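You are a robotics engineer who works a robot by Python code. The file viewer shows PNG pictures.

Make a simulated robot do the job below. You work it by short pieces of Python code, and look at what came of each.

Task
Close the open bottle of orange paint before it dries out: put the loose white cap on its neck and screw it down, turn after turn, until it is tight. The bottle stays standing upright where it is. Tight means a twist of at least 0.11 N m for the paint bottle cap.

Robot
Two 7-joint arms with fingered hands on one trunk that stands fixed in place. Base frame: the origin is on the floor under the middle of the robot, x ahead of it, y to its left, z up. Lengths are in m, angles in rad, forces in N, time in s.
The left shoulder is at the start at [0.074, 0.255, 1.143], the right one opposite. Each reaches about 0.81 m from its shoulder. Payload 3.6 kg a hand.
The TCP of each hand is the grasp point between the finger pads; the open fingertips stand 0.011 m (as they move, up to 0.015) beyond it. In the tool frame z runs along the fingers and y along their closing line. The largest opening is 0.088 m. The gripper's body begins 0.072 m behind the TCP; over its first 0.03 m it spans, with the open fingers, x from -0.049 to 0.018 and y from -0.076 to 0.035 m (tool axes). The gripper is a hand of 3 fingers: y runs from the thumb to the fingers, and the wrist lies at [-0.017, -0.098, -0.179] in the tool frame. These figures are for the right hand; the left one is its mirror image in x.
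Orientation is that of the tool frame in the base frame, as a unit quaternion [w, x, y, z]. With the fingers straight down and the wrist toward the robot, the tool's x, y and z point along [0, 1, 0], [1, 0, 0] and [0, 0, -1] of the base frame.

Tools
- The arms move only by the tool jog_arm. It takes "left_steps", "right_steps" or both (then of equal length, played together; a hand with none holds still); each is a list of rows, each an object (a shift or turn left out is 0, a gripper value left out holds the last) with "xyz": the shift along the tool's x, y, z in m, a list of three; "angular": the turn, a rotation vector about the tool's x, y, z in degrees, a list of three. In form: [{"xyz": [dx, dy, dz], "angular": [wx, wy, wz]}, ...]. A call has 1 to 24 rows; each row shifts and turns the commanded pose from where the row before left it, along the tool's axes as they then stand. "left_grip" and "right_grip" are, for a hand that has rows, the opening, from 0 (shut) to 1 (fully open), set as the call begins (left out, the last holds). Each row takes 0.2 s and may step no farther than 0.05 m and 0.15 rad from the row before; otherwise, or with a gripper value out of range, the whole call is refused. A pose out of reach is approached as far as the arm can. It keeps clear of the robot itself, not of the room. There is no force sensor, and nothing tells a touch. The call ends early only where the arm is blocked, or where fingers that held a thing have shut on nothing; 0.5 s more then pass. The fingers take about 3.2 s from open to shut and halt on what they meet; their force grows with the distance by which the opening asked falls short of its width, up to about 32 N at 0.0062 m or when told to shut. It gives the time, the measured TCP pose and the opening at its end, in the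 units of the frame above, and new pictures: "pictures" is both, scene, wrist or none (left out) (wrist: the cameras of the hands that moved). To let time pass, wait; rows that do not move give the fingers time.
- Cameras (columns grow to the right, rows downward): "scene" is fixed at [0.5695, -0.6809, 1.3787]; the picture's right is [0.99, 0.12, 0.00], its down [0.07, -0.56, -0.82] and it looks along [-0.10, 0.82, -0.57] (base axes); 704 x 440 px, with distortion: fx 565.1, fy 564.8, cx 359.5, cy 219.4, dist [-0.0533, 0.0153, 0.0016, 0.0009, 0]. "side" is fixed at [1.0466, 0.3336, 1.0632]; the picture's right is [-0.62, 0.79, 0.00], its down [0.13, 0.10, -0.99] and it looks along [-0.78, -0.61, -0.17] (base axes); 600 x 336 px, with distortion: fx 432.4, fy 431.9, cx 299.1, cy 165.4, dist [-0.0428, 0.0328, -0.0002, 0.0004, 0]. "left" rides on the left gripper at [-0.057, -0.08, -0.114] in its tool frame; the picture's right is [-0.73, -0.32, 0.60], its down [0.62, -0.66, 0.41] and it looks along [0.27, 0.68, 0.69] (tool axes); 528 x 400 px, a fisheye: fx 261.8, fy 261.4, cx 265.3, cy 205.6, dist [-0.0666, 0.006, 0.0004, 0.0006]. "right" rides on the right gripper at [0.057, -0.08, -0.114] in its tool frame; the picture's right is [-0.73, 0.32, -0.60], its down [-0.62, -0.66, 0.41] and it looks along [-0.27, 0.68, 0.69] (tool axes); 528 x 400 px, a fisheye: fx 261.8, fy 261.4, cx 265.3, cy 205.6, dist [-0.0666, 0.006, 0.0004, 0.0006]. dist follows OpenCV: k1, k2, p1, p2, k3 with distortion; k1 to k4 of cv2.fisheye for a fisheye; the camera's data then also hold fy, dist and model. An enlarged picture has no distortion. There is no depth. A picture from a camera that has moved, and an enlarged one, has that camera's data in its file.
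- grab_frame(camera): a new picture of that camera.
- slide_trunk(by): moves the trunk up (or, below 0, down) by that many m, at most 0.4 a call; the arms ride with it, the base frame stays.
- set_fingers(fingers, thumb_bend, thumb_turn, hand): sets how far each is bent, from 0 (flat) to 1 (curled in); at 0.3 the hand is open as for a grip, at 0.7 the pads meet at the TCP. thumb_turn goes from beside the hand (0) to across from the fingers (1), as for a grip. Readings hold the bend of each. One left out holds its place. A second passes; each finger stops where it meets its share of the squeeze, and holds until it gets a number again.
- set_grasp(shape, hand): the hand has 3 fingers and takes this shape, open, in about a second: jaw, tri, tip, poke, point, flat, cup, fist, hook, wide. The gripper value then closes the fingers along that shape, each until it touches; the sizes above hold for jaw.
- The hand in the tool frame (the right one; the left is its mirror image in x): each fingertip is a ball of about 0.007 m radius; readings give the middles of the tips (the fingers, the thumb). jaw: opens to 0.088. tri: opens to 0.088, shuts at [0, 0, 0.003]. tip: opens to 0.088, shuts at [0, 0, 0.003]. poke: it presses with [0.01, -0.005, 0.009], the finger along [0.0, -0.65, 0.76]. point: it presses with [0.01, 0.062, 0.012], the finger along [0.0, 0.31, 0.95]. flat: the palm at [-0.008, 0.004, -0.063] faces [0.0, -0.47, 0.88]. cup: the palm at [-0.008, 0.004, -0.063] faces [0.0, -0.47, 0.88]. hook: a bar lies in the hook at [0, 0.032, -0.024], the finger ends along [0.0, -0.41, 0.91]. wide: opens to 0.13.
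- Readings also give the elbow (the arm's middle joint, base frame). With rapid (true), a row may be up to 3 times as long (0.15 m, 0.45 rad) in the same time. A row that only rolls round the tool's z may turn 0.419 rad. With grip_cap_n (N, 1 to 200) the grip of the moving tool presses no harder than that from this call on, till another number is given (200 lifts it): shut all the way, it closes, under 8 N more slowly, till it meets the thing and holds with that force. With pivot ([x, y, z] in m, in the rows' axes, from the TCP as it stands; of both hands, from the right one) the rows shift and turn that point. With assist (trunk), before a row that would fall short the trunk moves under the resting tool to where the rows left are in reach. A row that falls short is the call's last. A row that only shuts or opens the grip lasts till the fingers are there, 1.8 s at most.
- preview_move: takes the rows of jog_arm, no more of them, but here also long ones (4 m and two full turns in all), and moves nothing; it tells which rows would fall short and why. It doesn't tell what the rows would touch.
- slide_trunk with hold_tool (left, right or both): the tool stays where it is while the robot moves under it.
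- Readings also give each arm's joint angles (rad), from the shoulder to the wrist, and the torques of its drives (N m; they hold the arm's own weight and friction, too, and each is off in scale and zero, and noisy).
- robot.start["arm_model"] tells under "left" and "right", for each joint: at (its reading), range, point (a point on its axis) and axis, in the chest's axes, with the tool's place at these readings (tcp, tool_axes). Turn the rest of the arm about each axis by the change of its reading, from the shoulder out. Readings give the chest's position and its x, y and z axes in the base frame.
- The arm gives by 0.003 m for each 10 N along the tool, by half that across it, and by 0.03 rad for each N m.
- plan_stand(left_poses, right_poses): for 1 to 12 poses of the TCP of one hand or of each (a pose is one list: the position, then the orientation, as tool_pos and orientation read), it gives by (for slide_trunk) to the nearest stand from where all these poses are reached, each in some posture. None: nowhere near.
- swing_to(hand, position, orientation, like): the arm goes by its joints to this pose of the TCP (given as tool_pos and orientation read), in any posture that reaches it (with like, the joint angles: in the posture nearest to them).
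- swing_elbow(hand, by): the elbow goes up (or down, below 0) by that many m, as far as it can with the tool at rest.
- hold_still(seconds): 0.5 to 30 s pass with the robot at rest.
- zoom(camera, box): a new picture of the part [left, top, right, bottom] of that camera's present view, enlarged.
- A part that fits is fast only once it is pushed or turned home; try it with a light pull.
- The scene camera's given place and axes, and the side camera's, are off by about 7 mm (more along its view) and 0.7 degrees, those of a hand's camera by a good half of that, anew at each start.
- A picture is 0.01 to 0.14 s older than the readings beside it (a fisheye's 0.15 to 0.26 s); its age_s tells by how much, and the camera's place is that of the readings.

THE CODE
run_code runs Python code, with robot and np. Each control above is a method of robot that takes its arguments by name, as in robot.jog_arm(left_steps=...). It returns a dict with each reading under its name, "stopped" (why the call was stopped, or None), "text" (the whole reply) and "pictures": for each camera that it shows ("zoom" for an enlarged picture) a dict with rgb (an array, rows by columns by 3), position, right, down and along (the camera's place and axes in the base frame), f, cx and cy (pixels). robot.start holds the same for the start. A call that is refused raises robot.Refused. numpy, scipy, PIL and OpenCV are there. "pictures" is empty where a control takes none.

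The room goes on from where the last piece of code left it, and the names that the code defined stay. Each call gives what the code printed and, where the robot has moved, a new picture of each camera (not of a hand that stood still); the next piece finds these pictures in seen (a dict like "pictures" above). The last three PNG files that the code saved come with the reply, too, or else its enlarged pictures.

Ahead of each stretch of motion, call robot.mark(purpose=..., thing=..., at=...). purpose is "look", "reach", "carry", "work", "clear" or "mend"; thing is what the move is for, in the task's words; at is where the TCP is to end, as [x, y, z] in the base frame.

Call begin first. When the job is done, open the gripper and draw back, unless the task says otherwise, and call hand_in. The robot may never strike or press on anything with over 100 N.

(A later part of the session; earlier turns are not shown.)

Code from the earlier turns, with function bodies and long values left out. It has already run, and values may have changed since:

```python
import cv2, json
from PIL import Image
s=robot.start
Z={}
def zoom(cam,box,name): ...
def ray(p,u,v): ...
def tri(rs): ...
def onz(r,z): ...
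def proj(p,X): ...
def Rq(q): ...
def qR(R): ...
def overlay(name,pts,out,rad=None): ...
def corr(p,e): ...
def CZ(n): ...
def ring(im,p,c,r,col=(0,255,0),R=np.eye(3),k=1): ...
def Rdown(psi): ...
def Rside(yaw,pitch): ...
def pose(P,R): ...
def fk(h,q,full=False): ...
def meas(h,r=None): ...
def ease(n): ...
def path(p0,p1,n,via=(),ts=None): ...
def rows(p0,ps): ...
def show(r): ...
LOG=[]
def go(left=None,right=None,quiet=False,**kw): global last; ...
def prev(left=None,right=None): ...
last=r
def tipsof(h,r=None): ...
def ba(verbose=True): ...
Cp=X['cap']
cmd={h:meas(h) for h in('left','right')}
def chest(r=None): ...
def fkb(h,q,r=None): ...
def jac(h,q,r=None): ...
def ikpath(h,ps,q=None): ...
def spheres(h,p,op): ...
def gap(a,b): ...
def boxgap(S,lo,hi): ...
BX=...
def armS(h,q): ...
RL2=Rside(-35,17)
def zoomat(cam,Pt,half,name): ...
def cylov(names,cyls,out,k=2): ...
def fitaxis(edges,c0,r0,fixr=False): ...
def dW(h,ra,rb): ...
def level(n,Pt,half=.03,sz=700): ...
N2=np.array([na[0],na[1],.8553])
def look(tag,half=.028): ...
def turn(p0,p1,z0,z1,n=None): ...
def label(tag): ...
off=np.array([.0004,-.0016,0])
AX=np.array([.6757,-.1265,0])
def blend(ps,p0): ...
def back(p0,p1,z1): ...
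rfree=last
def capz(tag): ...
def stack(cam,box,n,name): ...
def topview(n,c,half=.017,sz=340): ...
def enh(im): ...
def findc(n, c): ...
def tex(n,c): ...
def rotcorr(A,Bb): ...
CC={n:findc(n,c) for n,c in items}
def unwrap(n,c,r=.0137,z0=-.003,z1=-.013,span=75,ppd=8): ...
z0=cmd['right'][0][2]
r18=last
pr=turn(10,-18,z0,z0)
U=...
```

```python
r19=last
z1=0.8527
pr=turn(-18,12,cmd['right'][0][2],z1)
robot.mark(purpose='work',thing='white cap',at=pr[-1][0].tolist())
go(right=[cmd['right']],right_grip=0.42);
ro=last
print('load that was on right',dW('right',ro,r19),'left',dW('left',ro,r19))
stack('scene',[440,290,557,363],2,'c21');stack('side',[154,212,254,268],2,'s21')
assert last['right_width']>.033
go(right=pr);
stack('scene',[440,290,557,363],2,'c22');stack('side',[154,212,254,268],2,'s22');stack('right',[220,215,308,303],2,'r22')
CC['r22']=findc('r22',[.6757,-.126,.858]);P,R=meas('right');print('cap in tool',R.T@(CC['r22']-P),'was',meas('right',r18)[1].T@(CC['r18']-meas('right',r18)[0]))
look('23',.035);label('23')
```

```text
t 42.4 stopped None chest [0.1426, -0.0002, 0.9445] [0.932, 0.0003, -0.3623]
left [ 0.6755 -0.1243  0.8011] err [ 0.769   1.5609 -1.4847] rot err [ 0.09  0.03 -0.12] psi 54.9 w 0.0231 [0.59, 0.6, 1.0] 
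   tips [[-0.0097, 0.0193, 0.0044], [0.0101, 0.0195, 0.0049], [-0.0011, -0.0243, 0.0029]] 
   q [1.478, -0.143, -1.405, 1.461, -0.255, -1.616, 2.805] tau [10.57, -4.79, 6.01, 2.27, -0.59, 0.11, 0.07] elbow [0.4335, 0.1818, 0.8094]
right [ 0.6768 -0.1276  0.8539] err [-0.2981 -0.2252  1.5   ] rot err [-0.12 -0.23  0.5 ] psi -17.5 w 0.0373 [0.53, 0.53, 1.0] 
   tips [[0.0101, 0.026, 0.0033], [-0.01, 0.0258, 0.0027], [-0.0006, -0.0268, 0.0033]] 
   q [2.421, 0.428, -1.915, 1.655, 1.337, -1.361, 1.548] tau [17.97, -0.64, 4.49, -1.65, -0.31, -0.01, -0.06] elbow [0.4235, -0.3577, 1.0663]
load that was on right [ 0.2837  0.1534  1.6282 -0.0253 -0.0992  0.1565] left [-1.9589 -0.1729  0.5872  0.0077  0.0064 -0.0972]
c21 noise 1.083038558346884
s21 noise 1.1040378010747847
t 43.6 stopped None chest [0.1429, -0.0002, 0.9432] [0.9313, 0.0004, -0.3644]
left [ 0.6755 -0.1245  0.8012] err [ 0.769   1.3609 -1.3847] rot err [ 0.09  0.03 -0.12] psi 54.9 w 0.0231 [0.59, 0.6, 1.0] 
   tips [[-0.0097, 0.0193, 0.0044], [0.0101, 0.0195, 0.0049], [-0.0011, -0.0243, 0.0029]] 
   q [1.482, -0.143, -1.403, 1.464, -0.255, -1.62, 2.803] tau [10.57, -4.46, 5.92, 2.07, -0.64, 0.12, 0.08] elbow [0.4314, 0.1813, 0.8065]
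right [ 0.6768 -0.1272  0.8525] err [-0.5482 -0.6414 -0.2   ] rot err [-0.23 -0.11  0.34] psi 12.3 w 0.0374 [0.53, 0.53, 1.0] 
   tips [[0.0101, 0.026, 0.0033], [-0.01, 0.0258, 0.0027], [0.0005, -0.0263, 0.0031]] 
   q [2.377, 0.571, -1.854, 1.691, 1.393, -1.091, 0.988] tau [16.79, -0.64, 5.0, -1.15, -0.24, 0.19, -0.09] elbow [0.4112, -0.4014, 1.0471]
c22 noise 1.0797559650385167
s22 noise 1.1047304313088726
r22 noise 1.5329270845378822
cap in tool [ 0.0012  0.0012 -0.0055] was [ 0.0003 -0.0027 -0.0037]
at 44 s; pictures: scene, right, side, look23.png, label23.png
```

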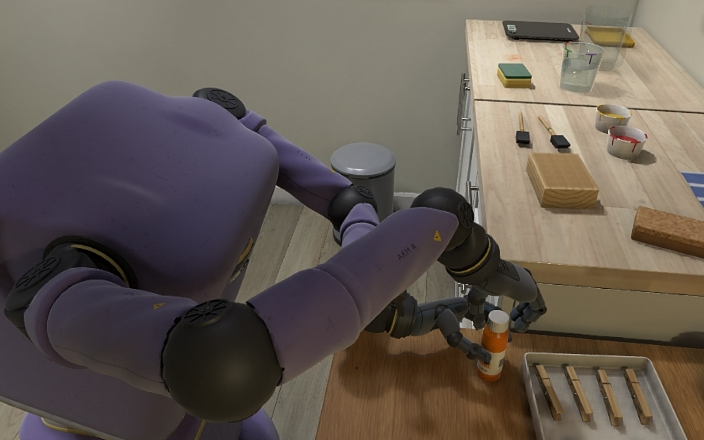

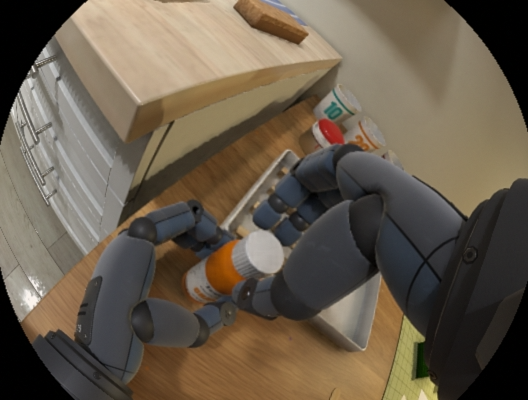

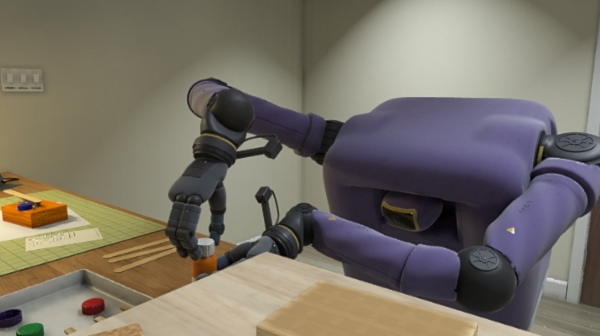

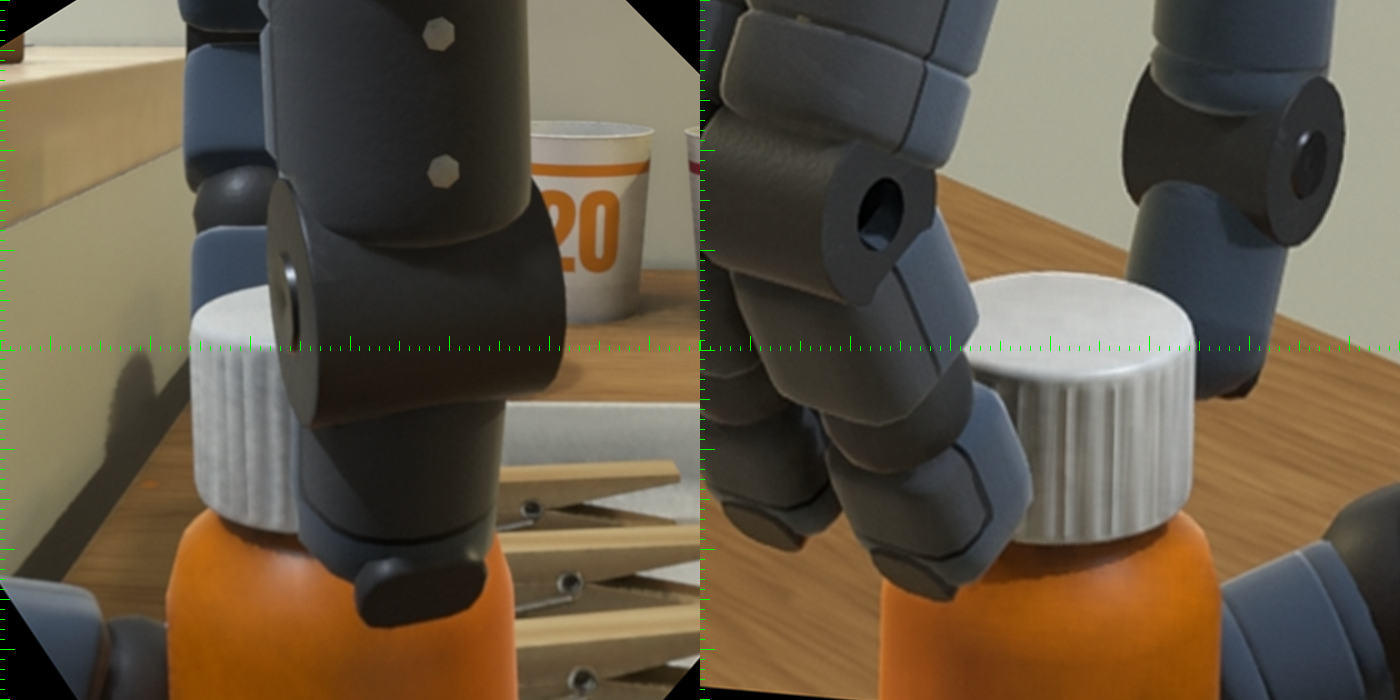

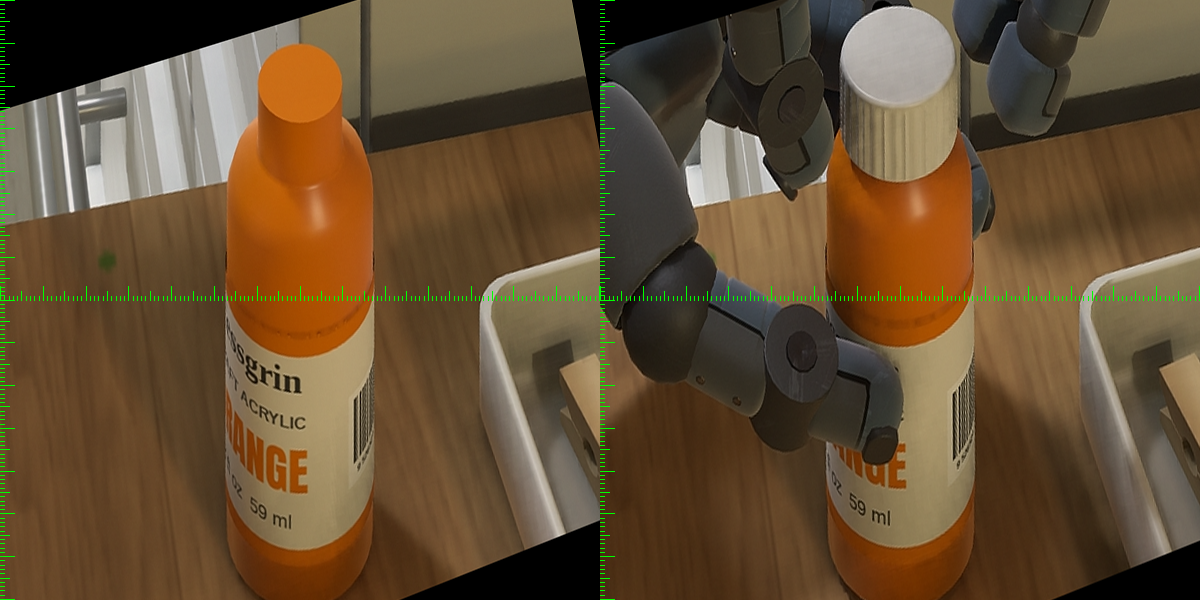

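```python
rf2=last
AX=AX+np.array([.0003,.0011,0]);z1=0.8535
Pg=np.array([AX[0],AX[1],z1])-Rdown(12)@off
pr=turn(12,-6,z1,z1,4)
robot.mark(purpose='work',thing='white cap',at=pr[-1][0].tolist())
go(left=[cmd['left']]*4,right=[(Pg,Rdown(12))]*4,right_grip=0.0,left_grip=0.0,grip_cap_n=27);
rg2=last
stack('scene',[440,290,557,363],2,'c24');stack('side',[154,212,254,268],2,'s24');stack('right',[220,215,308,303],2,'r24')
assert .008<last['right_width']<.02 and last['left_width']>.015
go(right=pr);
stack('scene',[440,290,557,363],2,'c25');stack('side',[154,212,254,268],2,'s25');stack('right',[220,215,308,303],2,'r25')
print('left',dW('left',rg2,last))
for n in('c21','c22','c24','c25','r24','r25'): CC[n]=findc(n,[.6757,-.126,.858])
Image.fromarray(np.vstack([unwrap(n,CC[n]) for n in('c18','c19','c21','c22','c24','c25','r22','r24','r25')])).save('unw.png')
Image.fromarray(np.hstack([Z['r24']['rgb'],Z['r25']['rgb']])).save('capz.png');label('26')
```

```text
t 44.9 stopped None chest [0.1428, -0.0002, 0.9432] [0.9313, 0.0003, -0.3642]
left [ 0.6751 -0.1247  0.8012] err [ 0.369   1.1609 -1.3847] rot err [ 0.07 -0.04 -0.14] psi 54.9 w 0.0212 [0.59, 0.6, 1.0] 
   tips [[-0.0097, 0.0193, 0.0044], [0.0101, 0.0195, 0.0049], [-0.0011, -0.0243, 0.0029]] 
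   q [1.482, -0.143, -1.405, 1.466, -0.255, -1.62, 2.801] tau [10.85, -3.36, 5.98, 2.08, -0.6, 0.04, 0.08] elbow [0.4314, 0.1813, 0.8065]
right [ 0.6766 -0.1272  0.8545] err [-1.0482 -1.7414  1.    ] rot err [-0.14 -0.18  0.18] psi 12.2 w 0.0183 [0.63, 0.58, 1.0] 
   tips [[0.0098, 0.0155, 0.0043], [-0.0097, 0.0149, 0.0039], [0.0001, -0.0236, 0.0036]] 
   q [2.377, 0.569, -1.854, 1.689, 1.393, -1.091, 0.99] tau [16.25, -1.27, 4.46, -1.33, -0.08, 0.04, -0.09] elbow [0.4135, -0.3995, 1.0476]
c24 noise 1.0828770358674291
s24 noise 1.1014595196871535
r24 noise 1.8462537484807449
t 46.2 stopped None chest [0.1429, -0.0002, 0.9443] [0.9322, 0.0003, -0.3621]
left [ 0.675  -0.1247  0.8012] err [ 0.269   1.1609 -1.3847] rot err [ 0.07  0.13 -0.44] psi 54.6 w 0.0211 [0.59, 0.6, 1.0] 
   tips [[-0.0097, 0.0193, 0.0044], [0.0101, 0.0195, 0.0049], [-0.0011, -0.0243, 0.0029]] 
   q [1.478, -0.14, -1.407, 1.464, -0.255, -1.613, 2.805] tau [11.05, -2.31, 6.02, 1.7, -0.5, -0.07, 0.06] elbow [0.4295, 0.1818, 0.8102]
right [ 0.6765 -0.1268  0.854 ] err [-1.0494 -0.8349  0.5   ] rot err [0.   0.   0.49] psi -5.5 w 0.014 [0.65, 0.62, 1.0] 
   tips [[0.0102, 0.0131, 0.0032], [-0.0097, 0.0131, 0.004], [-0.0028, -0.0192, 0.0024]] 
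   q [2.407, 0.487, -1.895, 1.682, 1.335, -1.244, 1.342] tau [17.46, -0.12, 4.77, -1.88, -0.22, -0.06, -0.01] elbow [0.4194, -0.3749, 1.0629]
c25 noise 1.0819744561090208
s25 noise 1.1052699955810998
r25 noise 2.162564895611493
left [-0.8051 -1.1689  0.4889  0.0138 -0.0326  0.1621]
at 46 s; pictures: scene, right, side, unw.png, capz.png, label26.png
```

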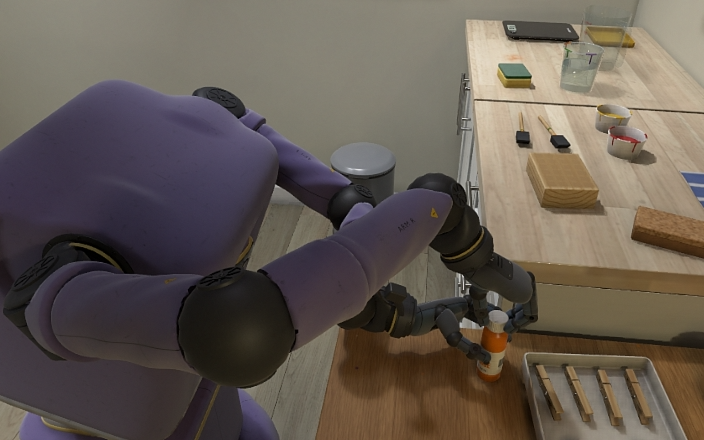

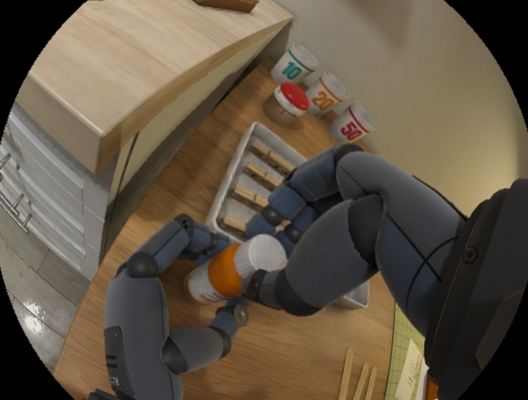

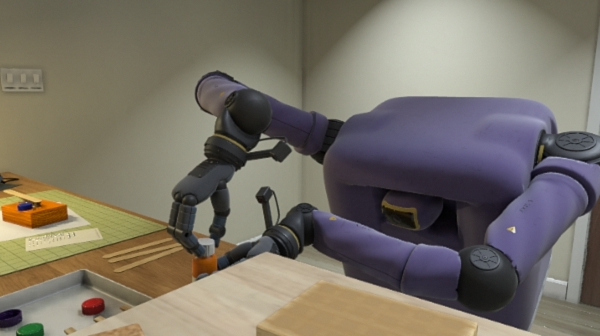

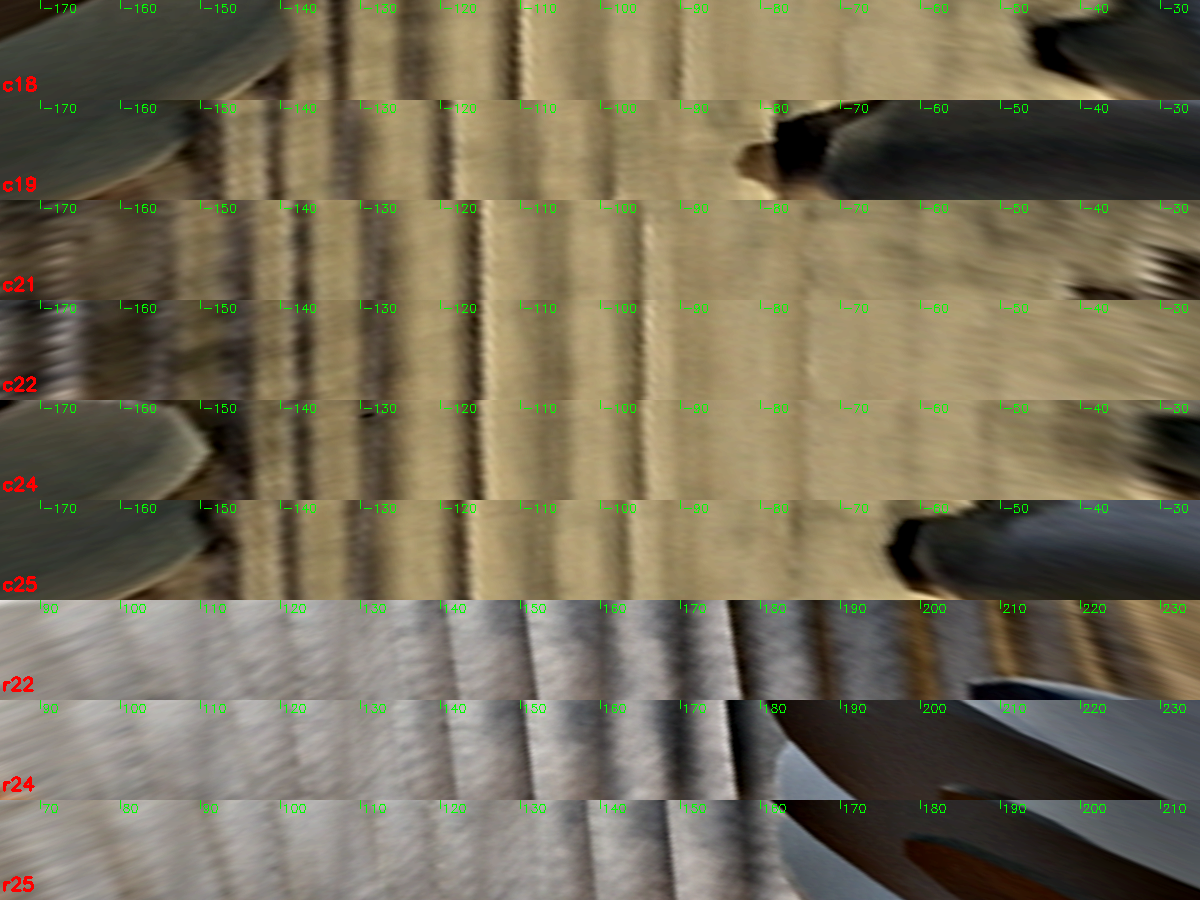

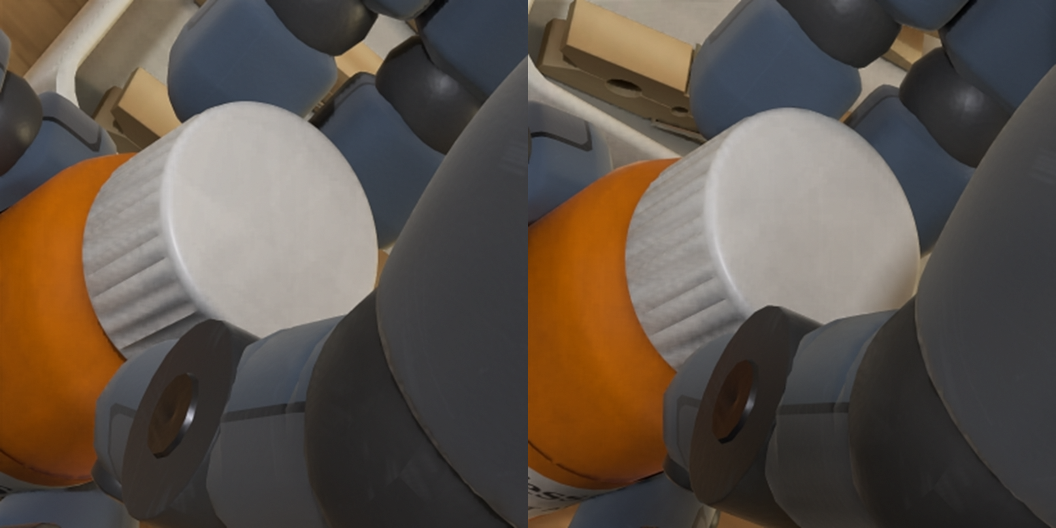

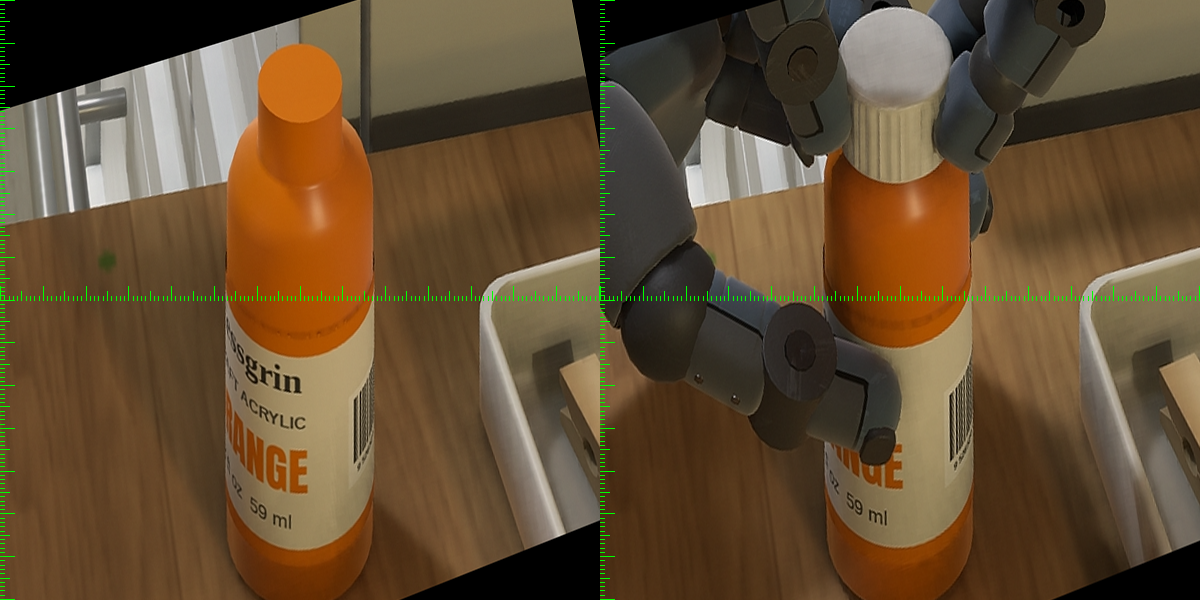

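```python
r25=last
pr=turn(-6,-20,z1,z1,3)
robot.mark(purpose='work',thing='white cap',at=pr[-1][0].tolist())
go(right=pr);r27=last
stack('scene',[440,290,557,363],2,'c27');stack('side',[154,212,254,268],2,'s27');stack('right',[220,215,308,303],2,'r27')
print('right',dW('right',ro,last),'left',dW('left',ro,last))
for n in('c27','r27'): CC[n]=findc(n,[.6757,-.126,.858])
Image.fromarray(np.vstack([unwrap(n,CC[n]) for n in('c18','c19','c21','c24','c25','c27','r24','r25','r27')])).save('unw.png')
Image.fromarray(np.hstack([Z['r25']['rgb'],Z['r27']['rgb']])).save('capz.png');label('28')
```

```text
t 48.0 stopped None chest [0.1429, -0.0001, 0.9444] [0.9322, 0.0003, -0.3621]
left [ 0.6756 -0.1251  0.802 ] err [ 0.869   0.7609 -0.5847] rot err [ 0.05  0.06 -0.47] psi 54.5 w 0.021 [0.59, 0.6, 1.0] 
   tips [[-0.0097, 0.0193, 0.0044], [0.0101, 0.0195, 0.0049], [-0.0008, -0.0235, 0.0018]] 
   q [1.478, -0.138, -1.405, 1.468, -0.253, -1.609, 2.805] tau [10.22, -3.02, 5.41, 1.85, -0.26, -0.03, -0.02] elbow [0.4276, 0.1834, 0.8073]
right [ 0.6766 -0.1269  0.8543] err [-0.7667 -0.5769  0.8   ] rot err [-0.12 -0.23  0.46] psi -19.5 w 0.0127 [0.65, 0.62, 1.0] 
   tips [[0.0102, 0.0131, 0.0032], [-0.0095, 0.0126, 0.0035], [-0.0053, -0.0193, 0.0016]] 
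   q [2.412, 0.415, -1.904, 1.644, 1.333, -1.388, 1.576] tau [19.55, -0.77, 5.26, -1.91, -0.34, -0.05, 0.13] elbow [0.4225, -0.3572, 1.065]
c27 noise 1.0801363325353128
s27 noise 1.104133480584067
r27 noise 1.7257080669464047
right [ 0.882  -0.4856 -2.5744 -0.0088 -0.0041  0.2069] left [-0.0351 -2.264   1.8242  0.0191  0.0217  0.3824]
at 48 s; pictures: scene, right, side, unw.png, capz.png, label28.png
```

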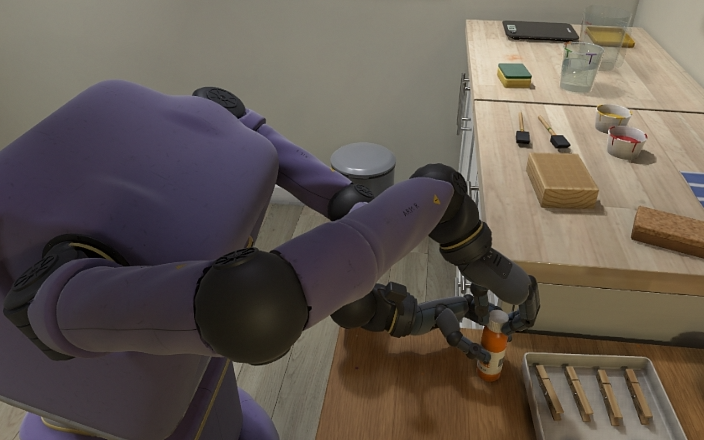

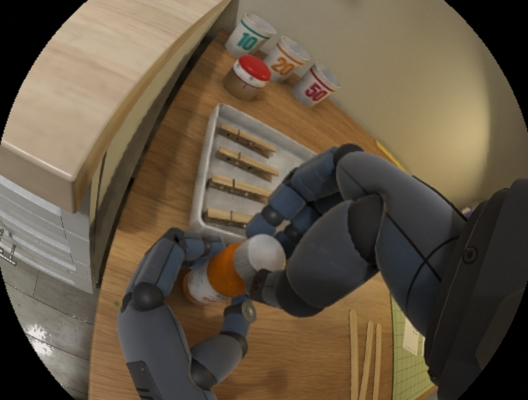

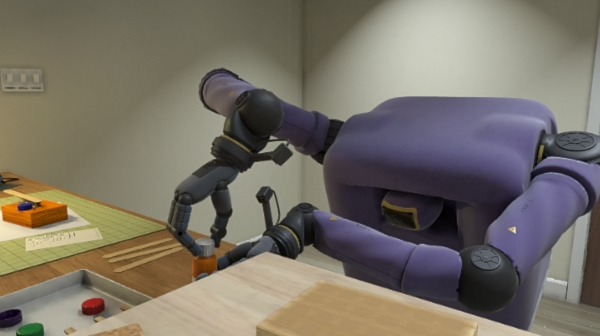

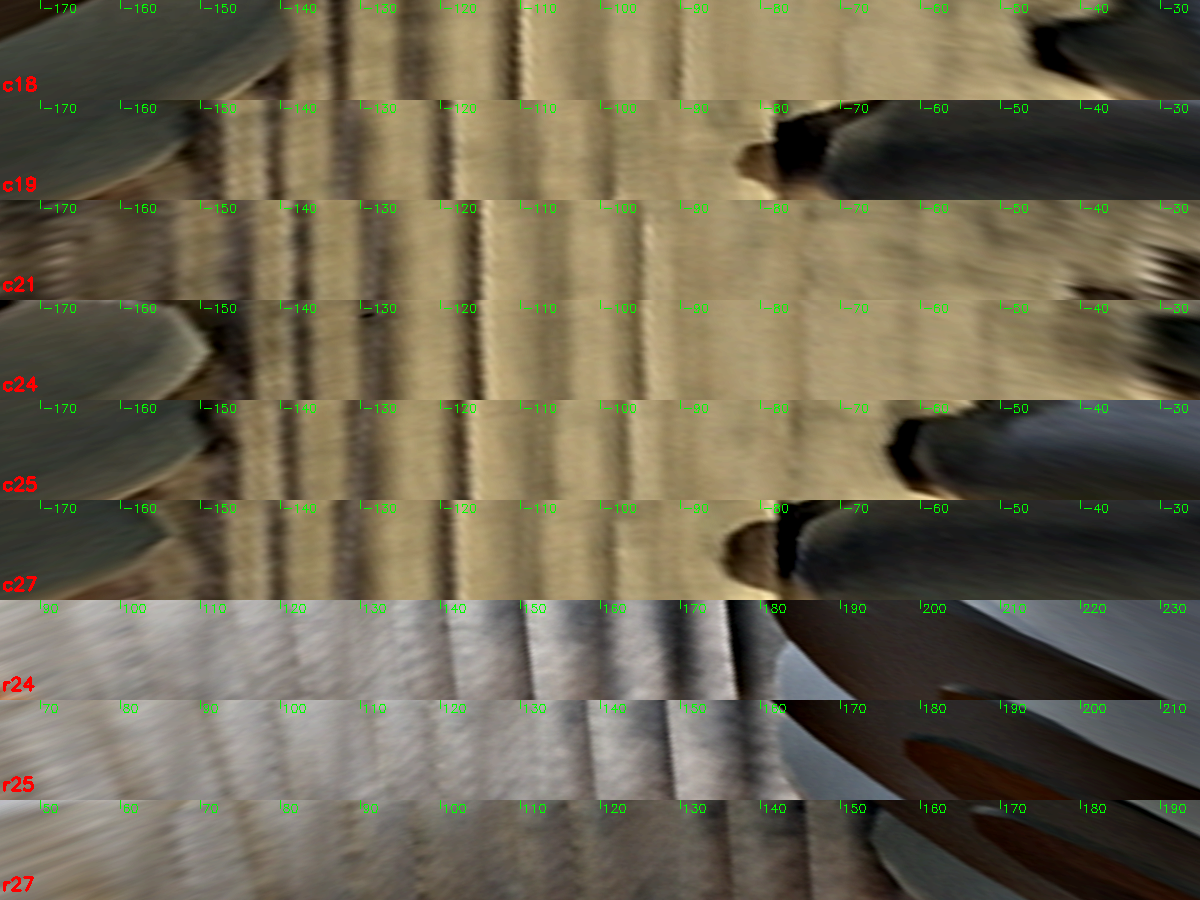

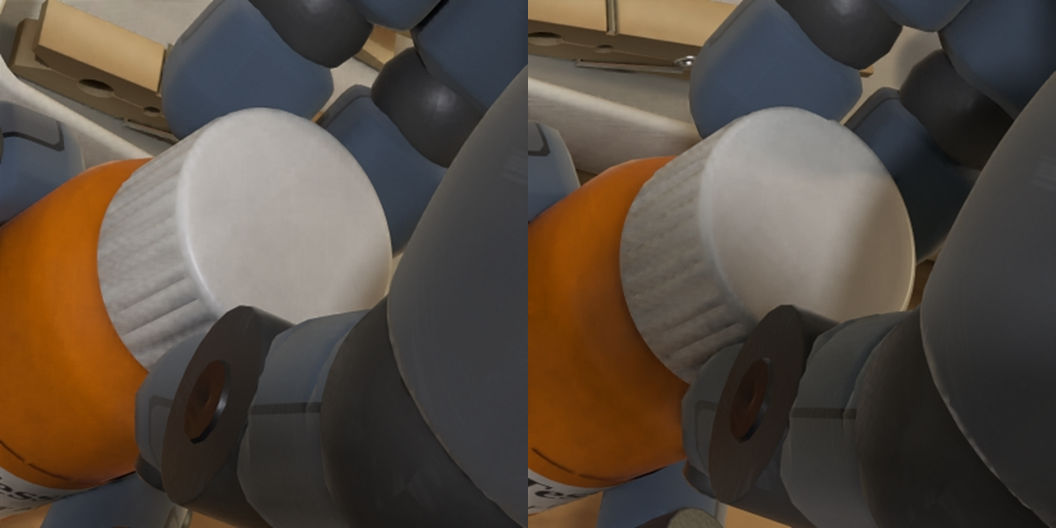

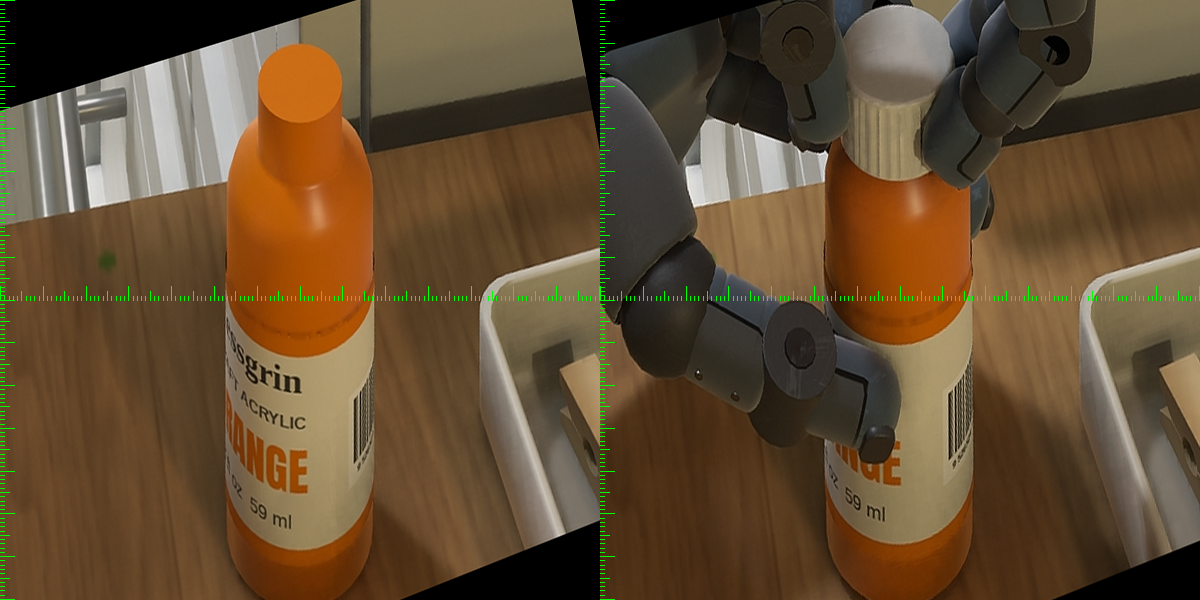

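```python
free=[r for r in LOG if r['t'] in(16.8,19.3,30.8,34.3,42.4,43.6)]
TL=np.array([r['left_joint torques'] for r in free]);print(TL.mean(0),TL.std(0,ddof=1))
# gravity model of the right arm's distal joints from unloaded readings
fr=[s]+[r for r in LOG if r['t'] in(4.8,9.7,12.1,16.8,19.3,21.9,22.9,30.8,34.3,42.4,43.6)]
def feat(r,j):
    P,T,pts,ax=fkb('right',np.array(r['right_joint angles']),r);g=np.array([0,0,1.])
    f=[ax[j]@np.cross(T[:,k],g) for k in range(3)]
    if j<=3: f.append(ax[j]@np.cross(pts[5]-pts[3],g))
    if j<=2: f.append(ax[j]@np.cross(pts[3]-pts[1],g))
    return np.array(f+[1])
co=[];sgR=[]
for j in range(7):
    A=np.array([feat(r,j) for r in fr]);y=np.array([r['right_joint torques'][j] for r in fr]);c=np.linalg.lstsq(A,y,rcond=1e-3)[0];co.append(c);sgR.append(np.sqrt(((A@c-y)**2).sum()/(len(y)-A.shape[1])))
sgR=np.array(sgR);print('right sd',sgR)
for r in [x for x in LOG if x['t'] in(26.4,28.9,37.3,40.0,41.2,44.9,46.2,48.0)]:
    def J_(h):
        P,T,pts,ax=fkb(h,np.array(r[h+'_joint angles']),r);c=np.array([.6757,-.126,.85])+P-meas(h,r)[0];return np.vstack([np.cross(ax,c-pts).T,ax.T])
    dR=np.array(r['right_joint torques'])-np.array([feat(r,j)@co[j] for j in range(7)]);dL=np.array(r['left_joint torques'])-TL.mean(0)
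    sL=np.array([.25,.4,.2,.15,.09,.05,.03]);sR=np.maximum(sgR*1.2,.03)
    A=np.vstack([-J_('right').T/sR[:,None],J_('left').T/sL[:,None]]);y=np.r_[dR/sR,dL/sL]
    Pm=np.diag(1/np.array([10,10,10,.1,.1,1])**2)
    C=np.linalg.inv(A.T@A+Pm);w=C@A.T@y;C1=np.linalg.inv(A[:7].T@A[:7]+Pm);w1=C1@A[:7].T@y[:7]
    print(r['t'],'both',w.round(2),'Mz %.3f +- %.3f'%(w[5],np.sqrt(C[5,5])),'right only %.3f +- %.3f'%(w1[5],np.sqrt(C1[5,5])))
```

```text
[10.5083 -4.1883  5.7967  2.23   -0.5067  0.0967  0.0483] [0.0783 0.4246 0.1347 0.0865 0.1013 0.0388 0.0248]
right sd [0.4981 0.2318 0.1369 0.1385 0.0508 0.0562 0.0325]
26.4 both [ 0.3  -1.48  1.03  0.04  0.01  0.05] Mz 0.048 +- 0.045 right only 0.073 +- 0.063
28.9 both [ 0.31 -1.08 -0.07 -0.   -0.02  0.14] Mz 0.142 +- 0.053 right only 0.126 +- 0.068
37.3 both [-0.66  0.81  1.14  0.05  0.04  0.01] Mz 0.006 +- 0.044 right only -0.025 +- 0.068
40.0 both [ 0.86  0.16  1.03  0.04 -0.05  0.14] Mz 0.138 +- 0.047 right only 0.090 +- 0.065
41.2 both [ 1.55 -0.03  0.39  0.01 -0.03  0.19] Mz 0.191 +- 0.045 right only 0.197 +- 0.065
44.9 both [ 0.59  0.29  0.58  0.01 -0.01  0.01] Mz 0.012 +- 0.047 right only 0.008 +- 0.065
46.2 both [ 0.65  0.44 -0.34  0.01 -0.02  0.1 ] Mz 0.104 +- 0.045 right only 0.074 +- 0.064
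48.0 both [ 0.45 -0.85 -1.53  0.03 -0.02  0.24] Mz 0.242 +- 0.045 right only 0.261 +- 0.065
at 48 s; pictures: none, as the robot has not moved
```

```python
Pr=cmd['right'][0];Pl=cmd['left'][0]
ER=np.array([.615,-.235,.975]);EL=np.array([.59,-.07,.86])
pr=path(cmd['right'],(ER,Rdown(0)),13,via=[Pr+[0,0,.07],Pr+[0,-.01,.115]]);pr+=[pr[-1]]*4
pl=[cmd['left']]*8+path(cmd['left'],(EL,RL2),9,via=[Pl-.06*RL2[:,2]-.003*RL2[:,1]])
ql=ikpath('left',pl);qr=ikpath('right',pr)
bot=np.array([[.6757,-.126,z,.017] for z in np.linspace(.76,.828,12)]+[[.6757,-.126,z,.014] for z in(.845,.852,.857)])
m=np.array([[gap(spheres('left',a,.04),spheres('right',b,.03)),gap(spheres('left',a,.04),armS('right',q2)),gap(spheres('left',a,.04),bot),gap(spheres('right',b,.03),bot),boxgap(spheres('left',a,.04),*BX['counter']),boxgap(spheres('left',a,.04),*BX['tray'])] for a,b,q2 in zip(pl,pr,qr)]).min(0);print(m)
r=prev(pl,pr);assert 'every row' in r['text'] and m.min()>.003
robot.mark(purpose='clear',thing='white cap',at=ER.tolist())
go(right=[cmd['right']],right_grip=0.55);
print('load that was on right',dW('right',last,r27))
stack('scene',[440,290,557,363],2,'c29');label('29')
assert last['right_width']>.04
robot.mark(purpose='clear',thing='bottle of orange paint',at=EL.tolist())
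go(pl,pr,left_grip=0.8,right_grip=0.8);
label('30');zoomat('side',N2-[0,0,.015],28,'s30');zoomat('left',N2-[0,0,.04],65,'l30');
```

```text
[0.0246 0.0892 0.0105 0.0025 0.023  0.0175]
every row is in reach
left fingertips at the last pose, as now bent (base frame): [[0.607, -0.057, 0.868], [0.603, -0.054, 0.849], [0.579, -0.089, 0.859]]
right fingertips at the last pose, as now bent (base frame): [[0.628, -0.225, 0.973], [0.628, -0.245, 0.974], [0.596, -0.24, 0.974]]
Traceback (most recent call last):
  File "code43", line 8, in <module>
    r=prev(pl,pr);assert 'every row' in r['text'] and m.min()>.003
                         ^^^^^^^^^^^^^^^^^^^^^^^^^^^^^^^^^^^^^^^^^
AssertionError
at 48 s; pictures: scene, side
```

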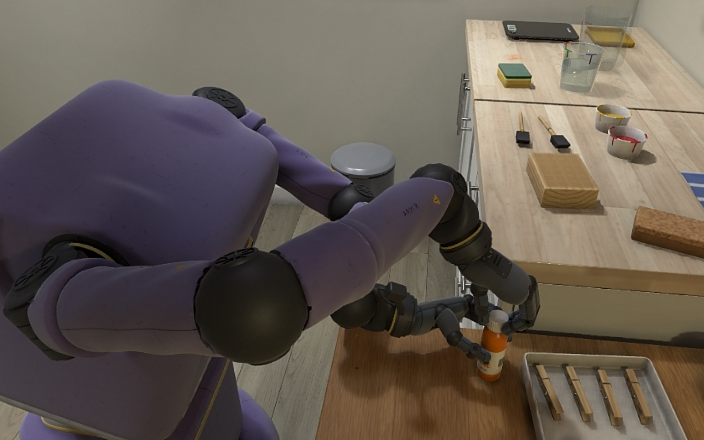

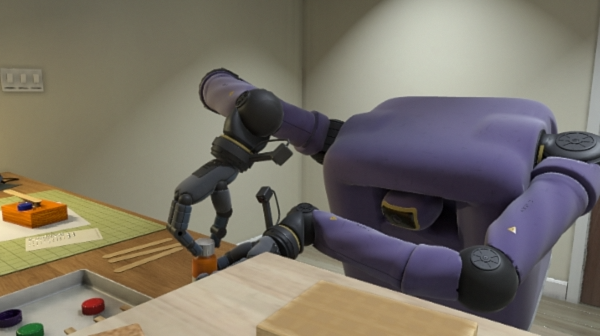

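```python
g=min(gap(spheres('right',b,.036),bot) for b in pr);print(g);assert g>.005
robot.mark(purpose='clear',thing='white cap',at=ER.tolist())
go(right=[cmd['right']],right_grip=0.66);
print('load that was on right',dW('right',last,r27))
stack('scene',[440,290,557,363],2,'c29');label('29')
assert last['right_width']>.048
robot.mark(purpose='clear',thing='bottle of orange paint',at=EL.tolist())
go(pl,pr,left_grip=0.8,right_grip=0.8);
label('30');zoomat('side',N2-[0,0,.015],28,'s30');zoomat('left',N2-[0,0,.04],65,'l30');
```

```text
0.008448463878980088
t 49.2 stopped None chest [0.1428, -0.0001, 0.9444] [0.9322, 0.0003, -0.3619]
left [ 0.676  -0.1251  0.8016] err [ 1.269   0.7609 -0.9847] rot err [ 0.11  0.11 -0.14] psi 54.9 w 0.0205 [0.59, 0.6, 1.0] 
   tips [[-0.0097, 0.0193, 0.0044], [0.0101, 0.0195, 0.0049], [-0.0008, -0.0235, 0.0018]] 
   q [1.478, -0.143, -1.405, 1.459, -0.257, -1.614, 2.805] tau [10.32, -4.41, 5.59, 2.1, -0.35, 0.0, 0.01] elbow [0.4297, 0.1804, 0.808]
right [ 0.6771 -0.1266  0.8553] err [-0.2667 -0.2769  1.8   ] rot err [-0.03 -0.16  0.21] psi -19.8 w 0.0578 [0.44, 0.44, 1.0] 
   tips [[0.0099, 0.0356, 0.0034], [-0.0099, 0.0357, 0.0037], [-0.0006, -0.0377, 0.0025]] 
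   q [2.414, 0.412, -1.904, 1.641, 1.337, -1.393, 1.58] tau [17.23, -0.68, 4.4, -1.54, -0.3, -0.02, -0.08] elbow [0.4254, -0.3547, 1.0676]
load that was on right [ 0.9971 -0.4428 -3.2908 -0.0322 -0.0249  0.2174]
c29 noise 1.0817352942151153
t 53.0 stopped None chest [0.1425, -0.0018, 0.9429] [0.9316, 0.0003, -0.3634]
left [ 0.5916 -0.0681  0.8591] err [ 1.6  1.9 -0.9] rot err [ 0.11  0.11 -0.14] psi 54.9 w 0.0714 [0.38, 0.38, 0.98] 
   tips [[-0.0106, 0.043, 0.0038], [0.0109, 0.0432, 0.0039], [0.0002, -0.0431, 0.0029]] 
   q [1.401, -0.03, -1.292, 1.974, -0.34, -1.948, 2.567] tau [9.34, -4.09, 5.53, 1.77, -0.48, 0.2, 0.03] elbow [0.4286, 0.2196, 0.7856]
right [ 0.6134 -0.2361  0.9749] err [-1.6 -1.1 -0.1] rot err [ 0.   -0.16 -0.  ] psi 0.0 w 0.0705 [0.38, 0.38, 0.99] 
   tips [[0.0091, 0.042, 0.004], [-0.0105, 0.0422, 0.0041], [-0.0001, -0.044, 0.0019]] 
   q [2.63, 0.846, -1.751, 1.815, 1.56, -1.421, 0.969] tau [14.19, -3.24, 4.47, -1.79, -0.17, 0.07, -0.08] elbow [0.3371, -0.4686, 1.0818]
at 53 s; pictures: scene, right, left, side, label30.png, s30.png, l30.png
```

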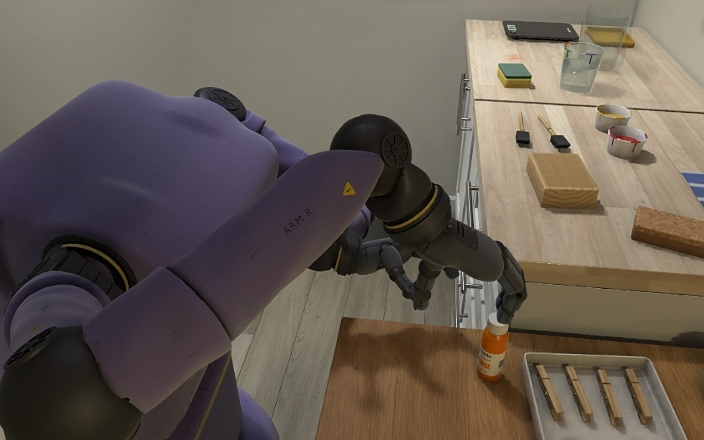

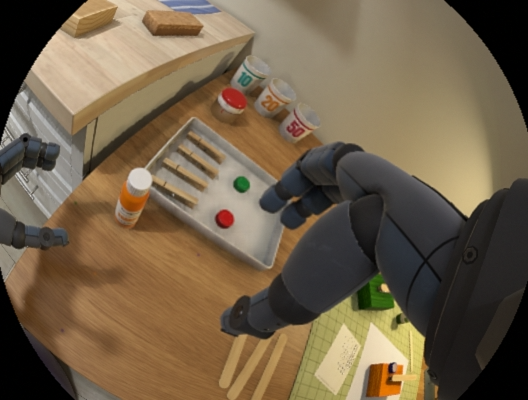

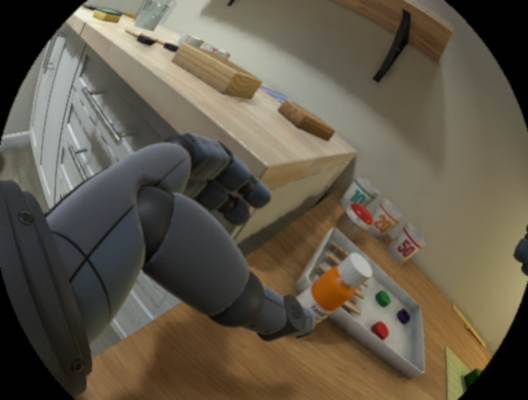

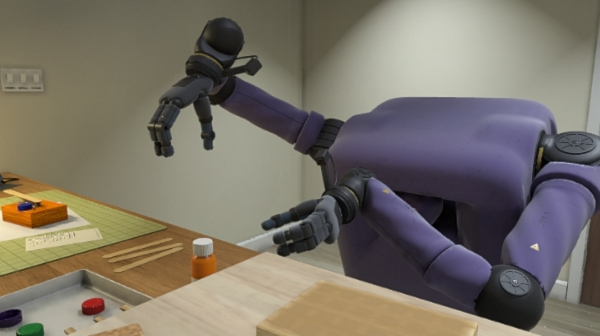

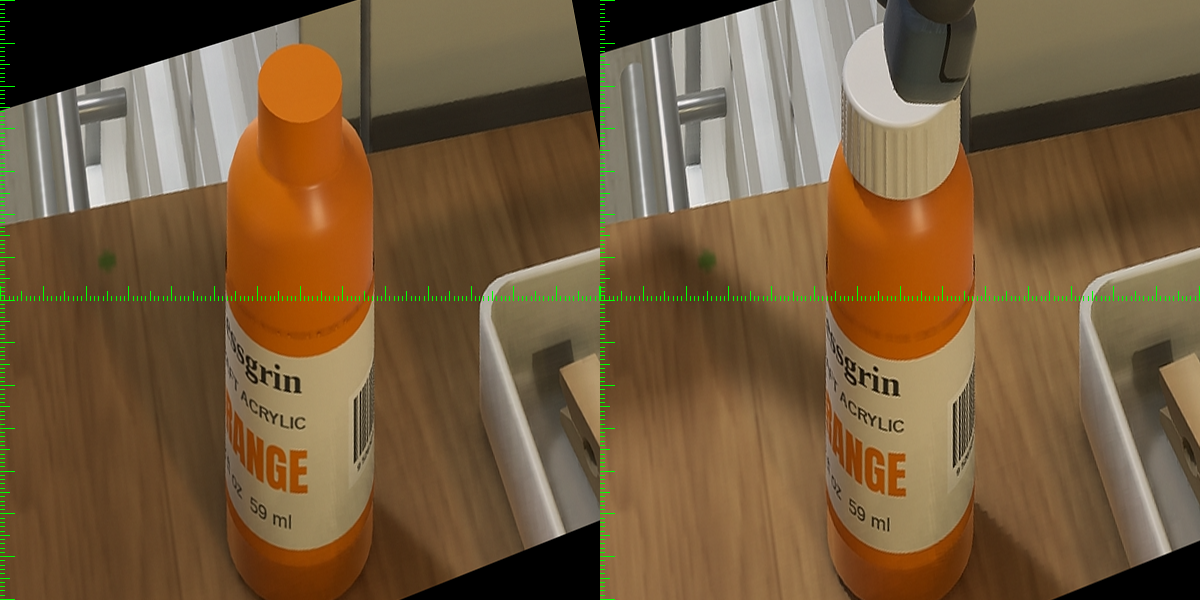

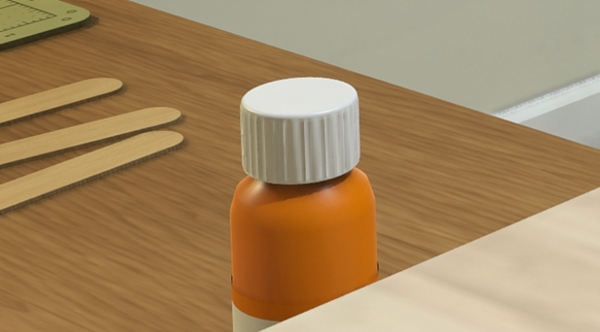

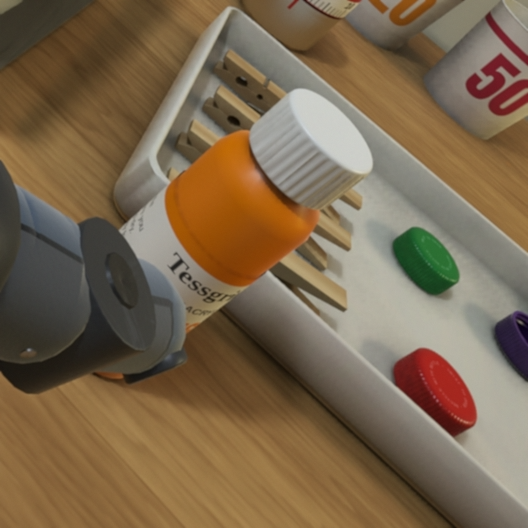

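Request:
hand_in()

```text
Handed in.
```

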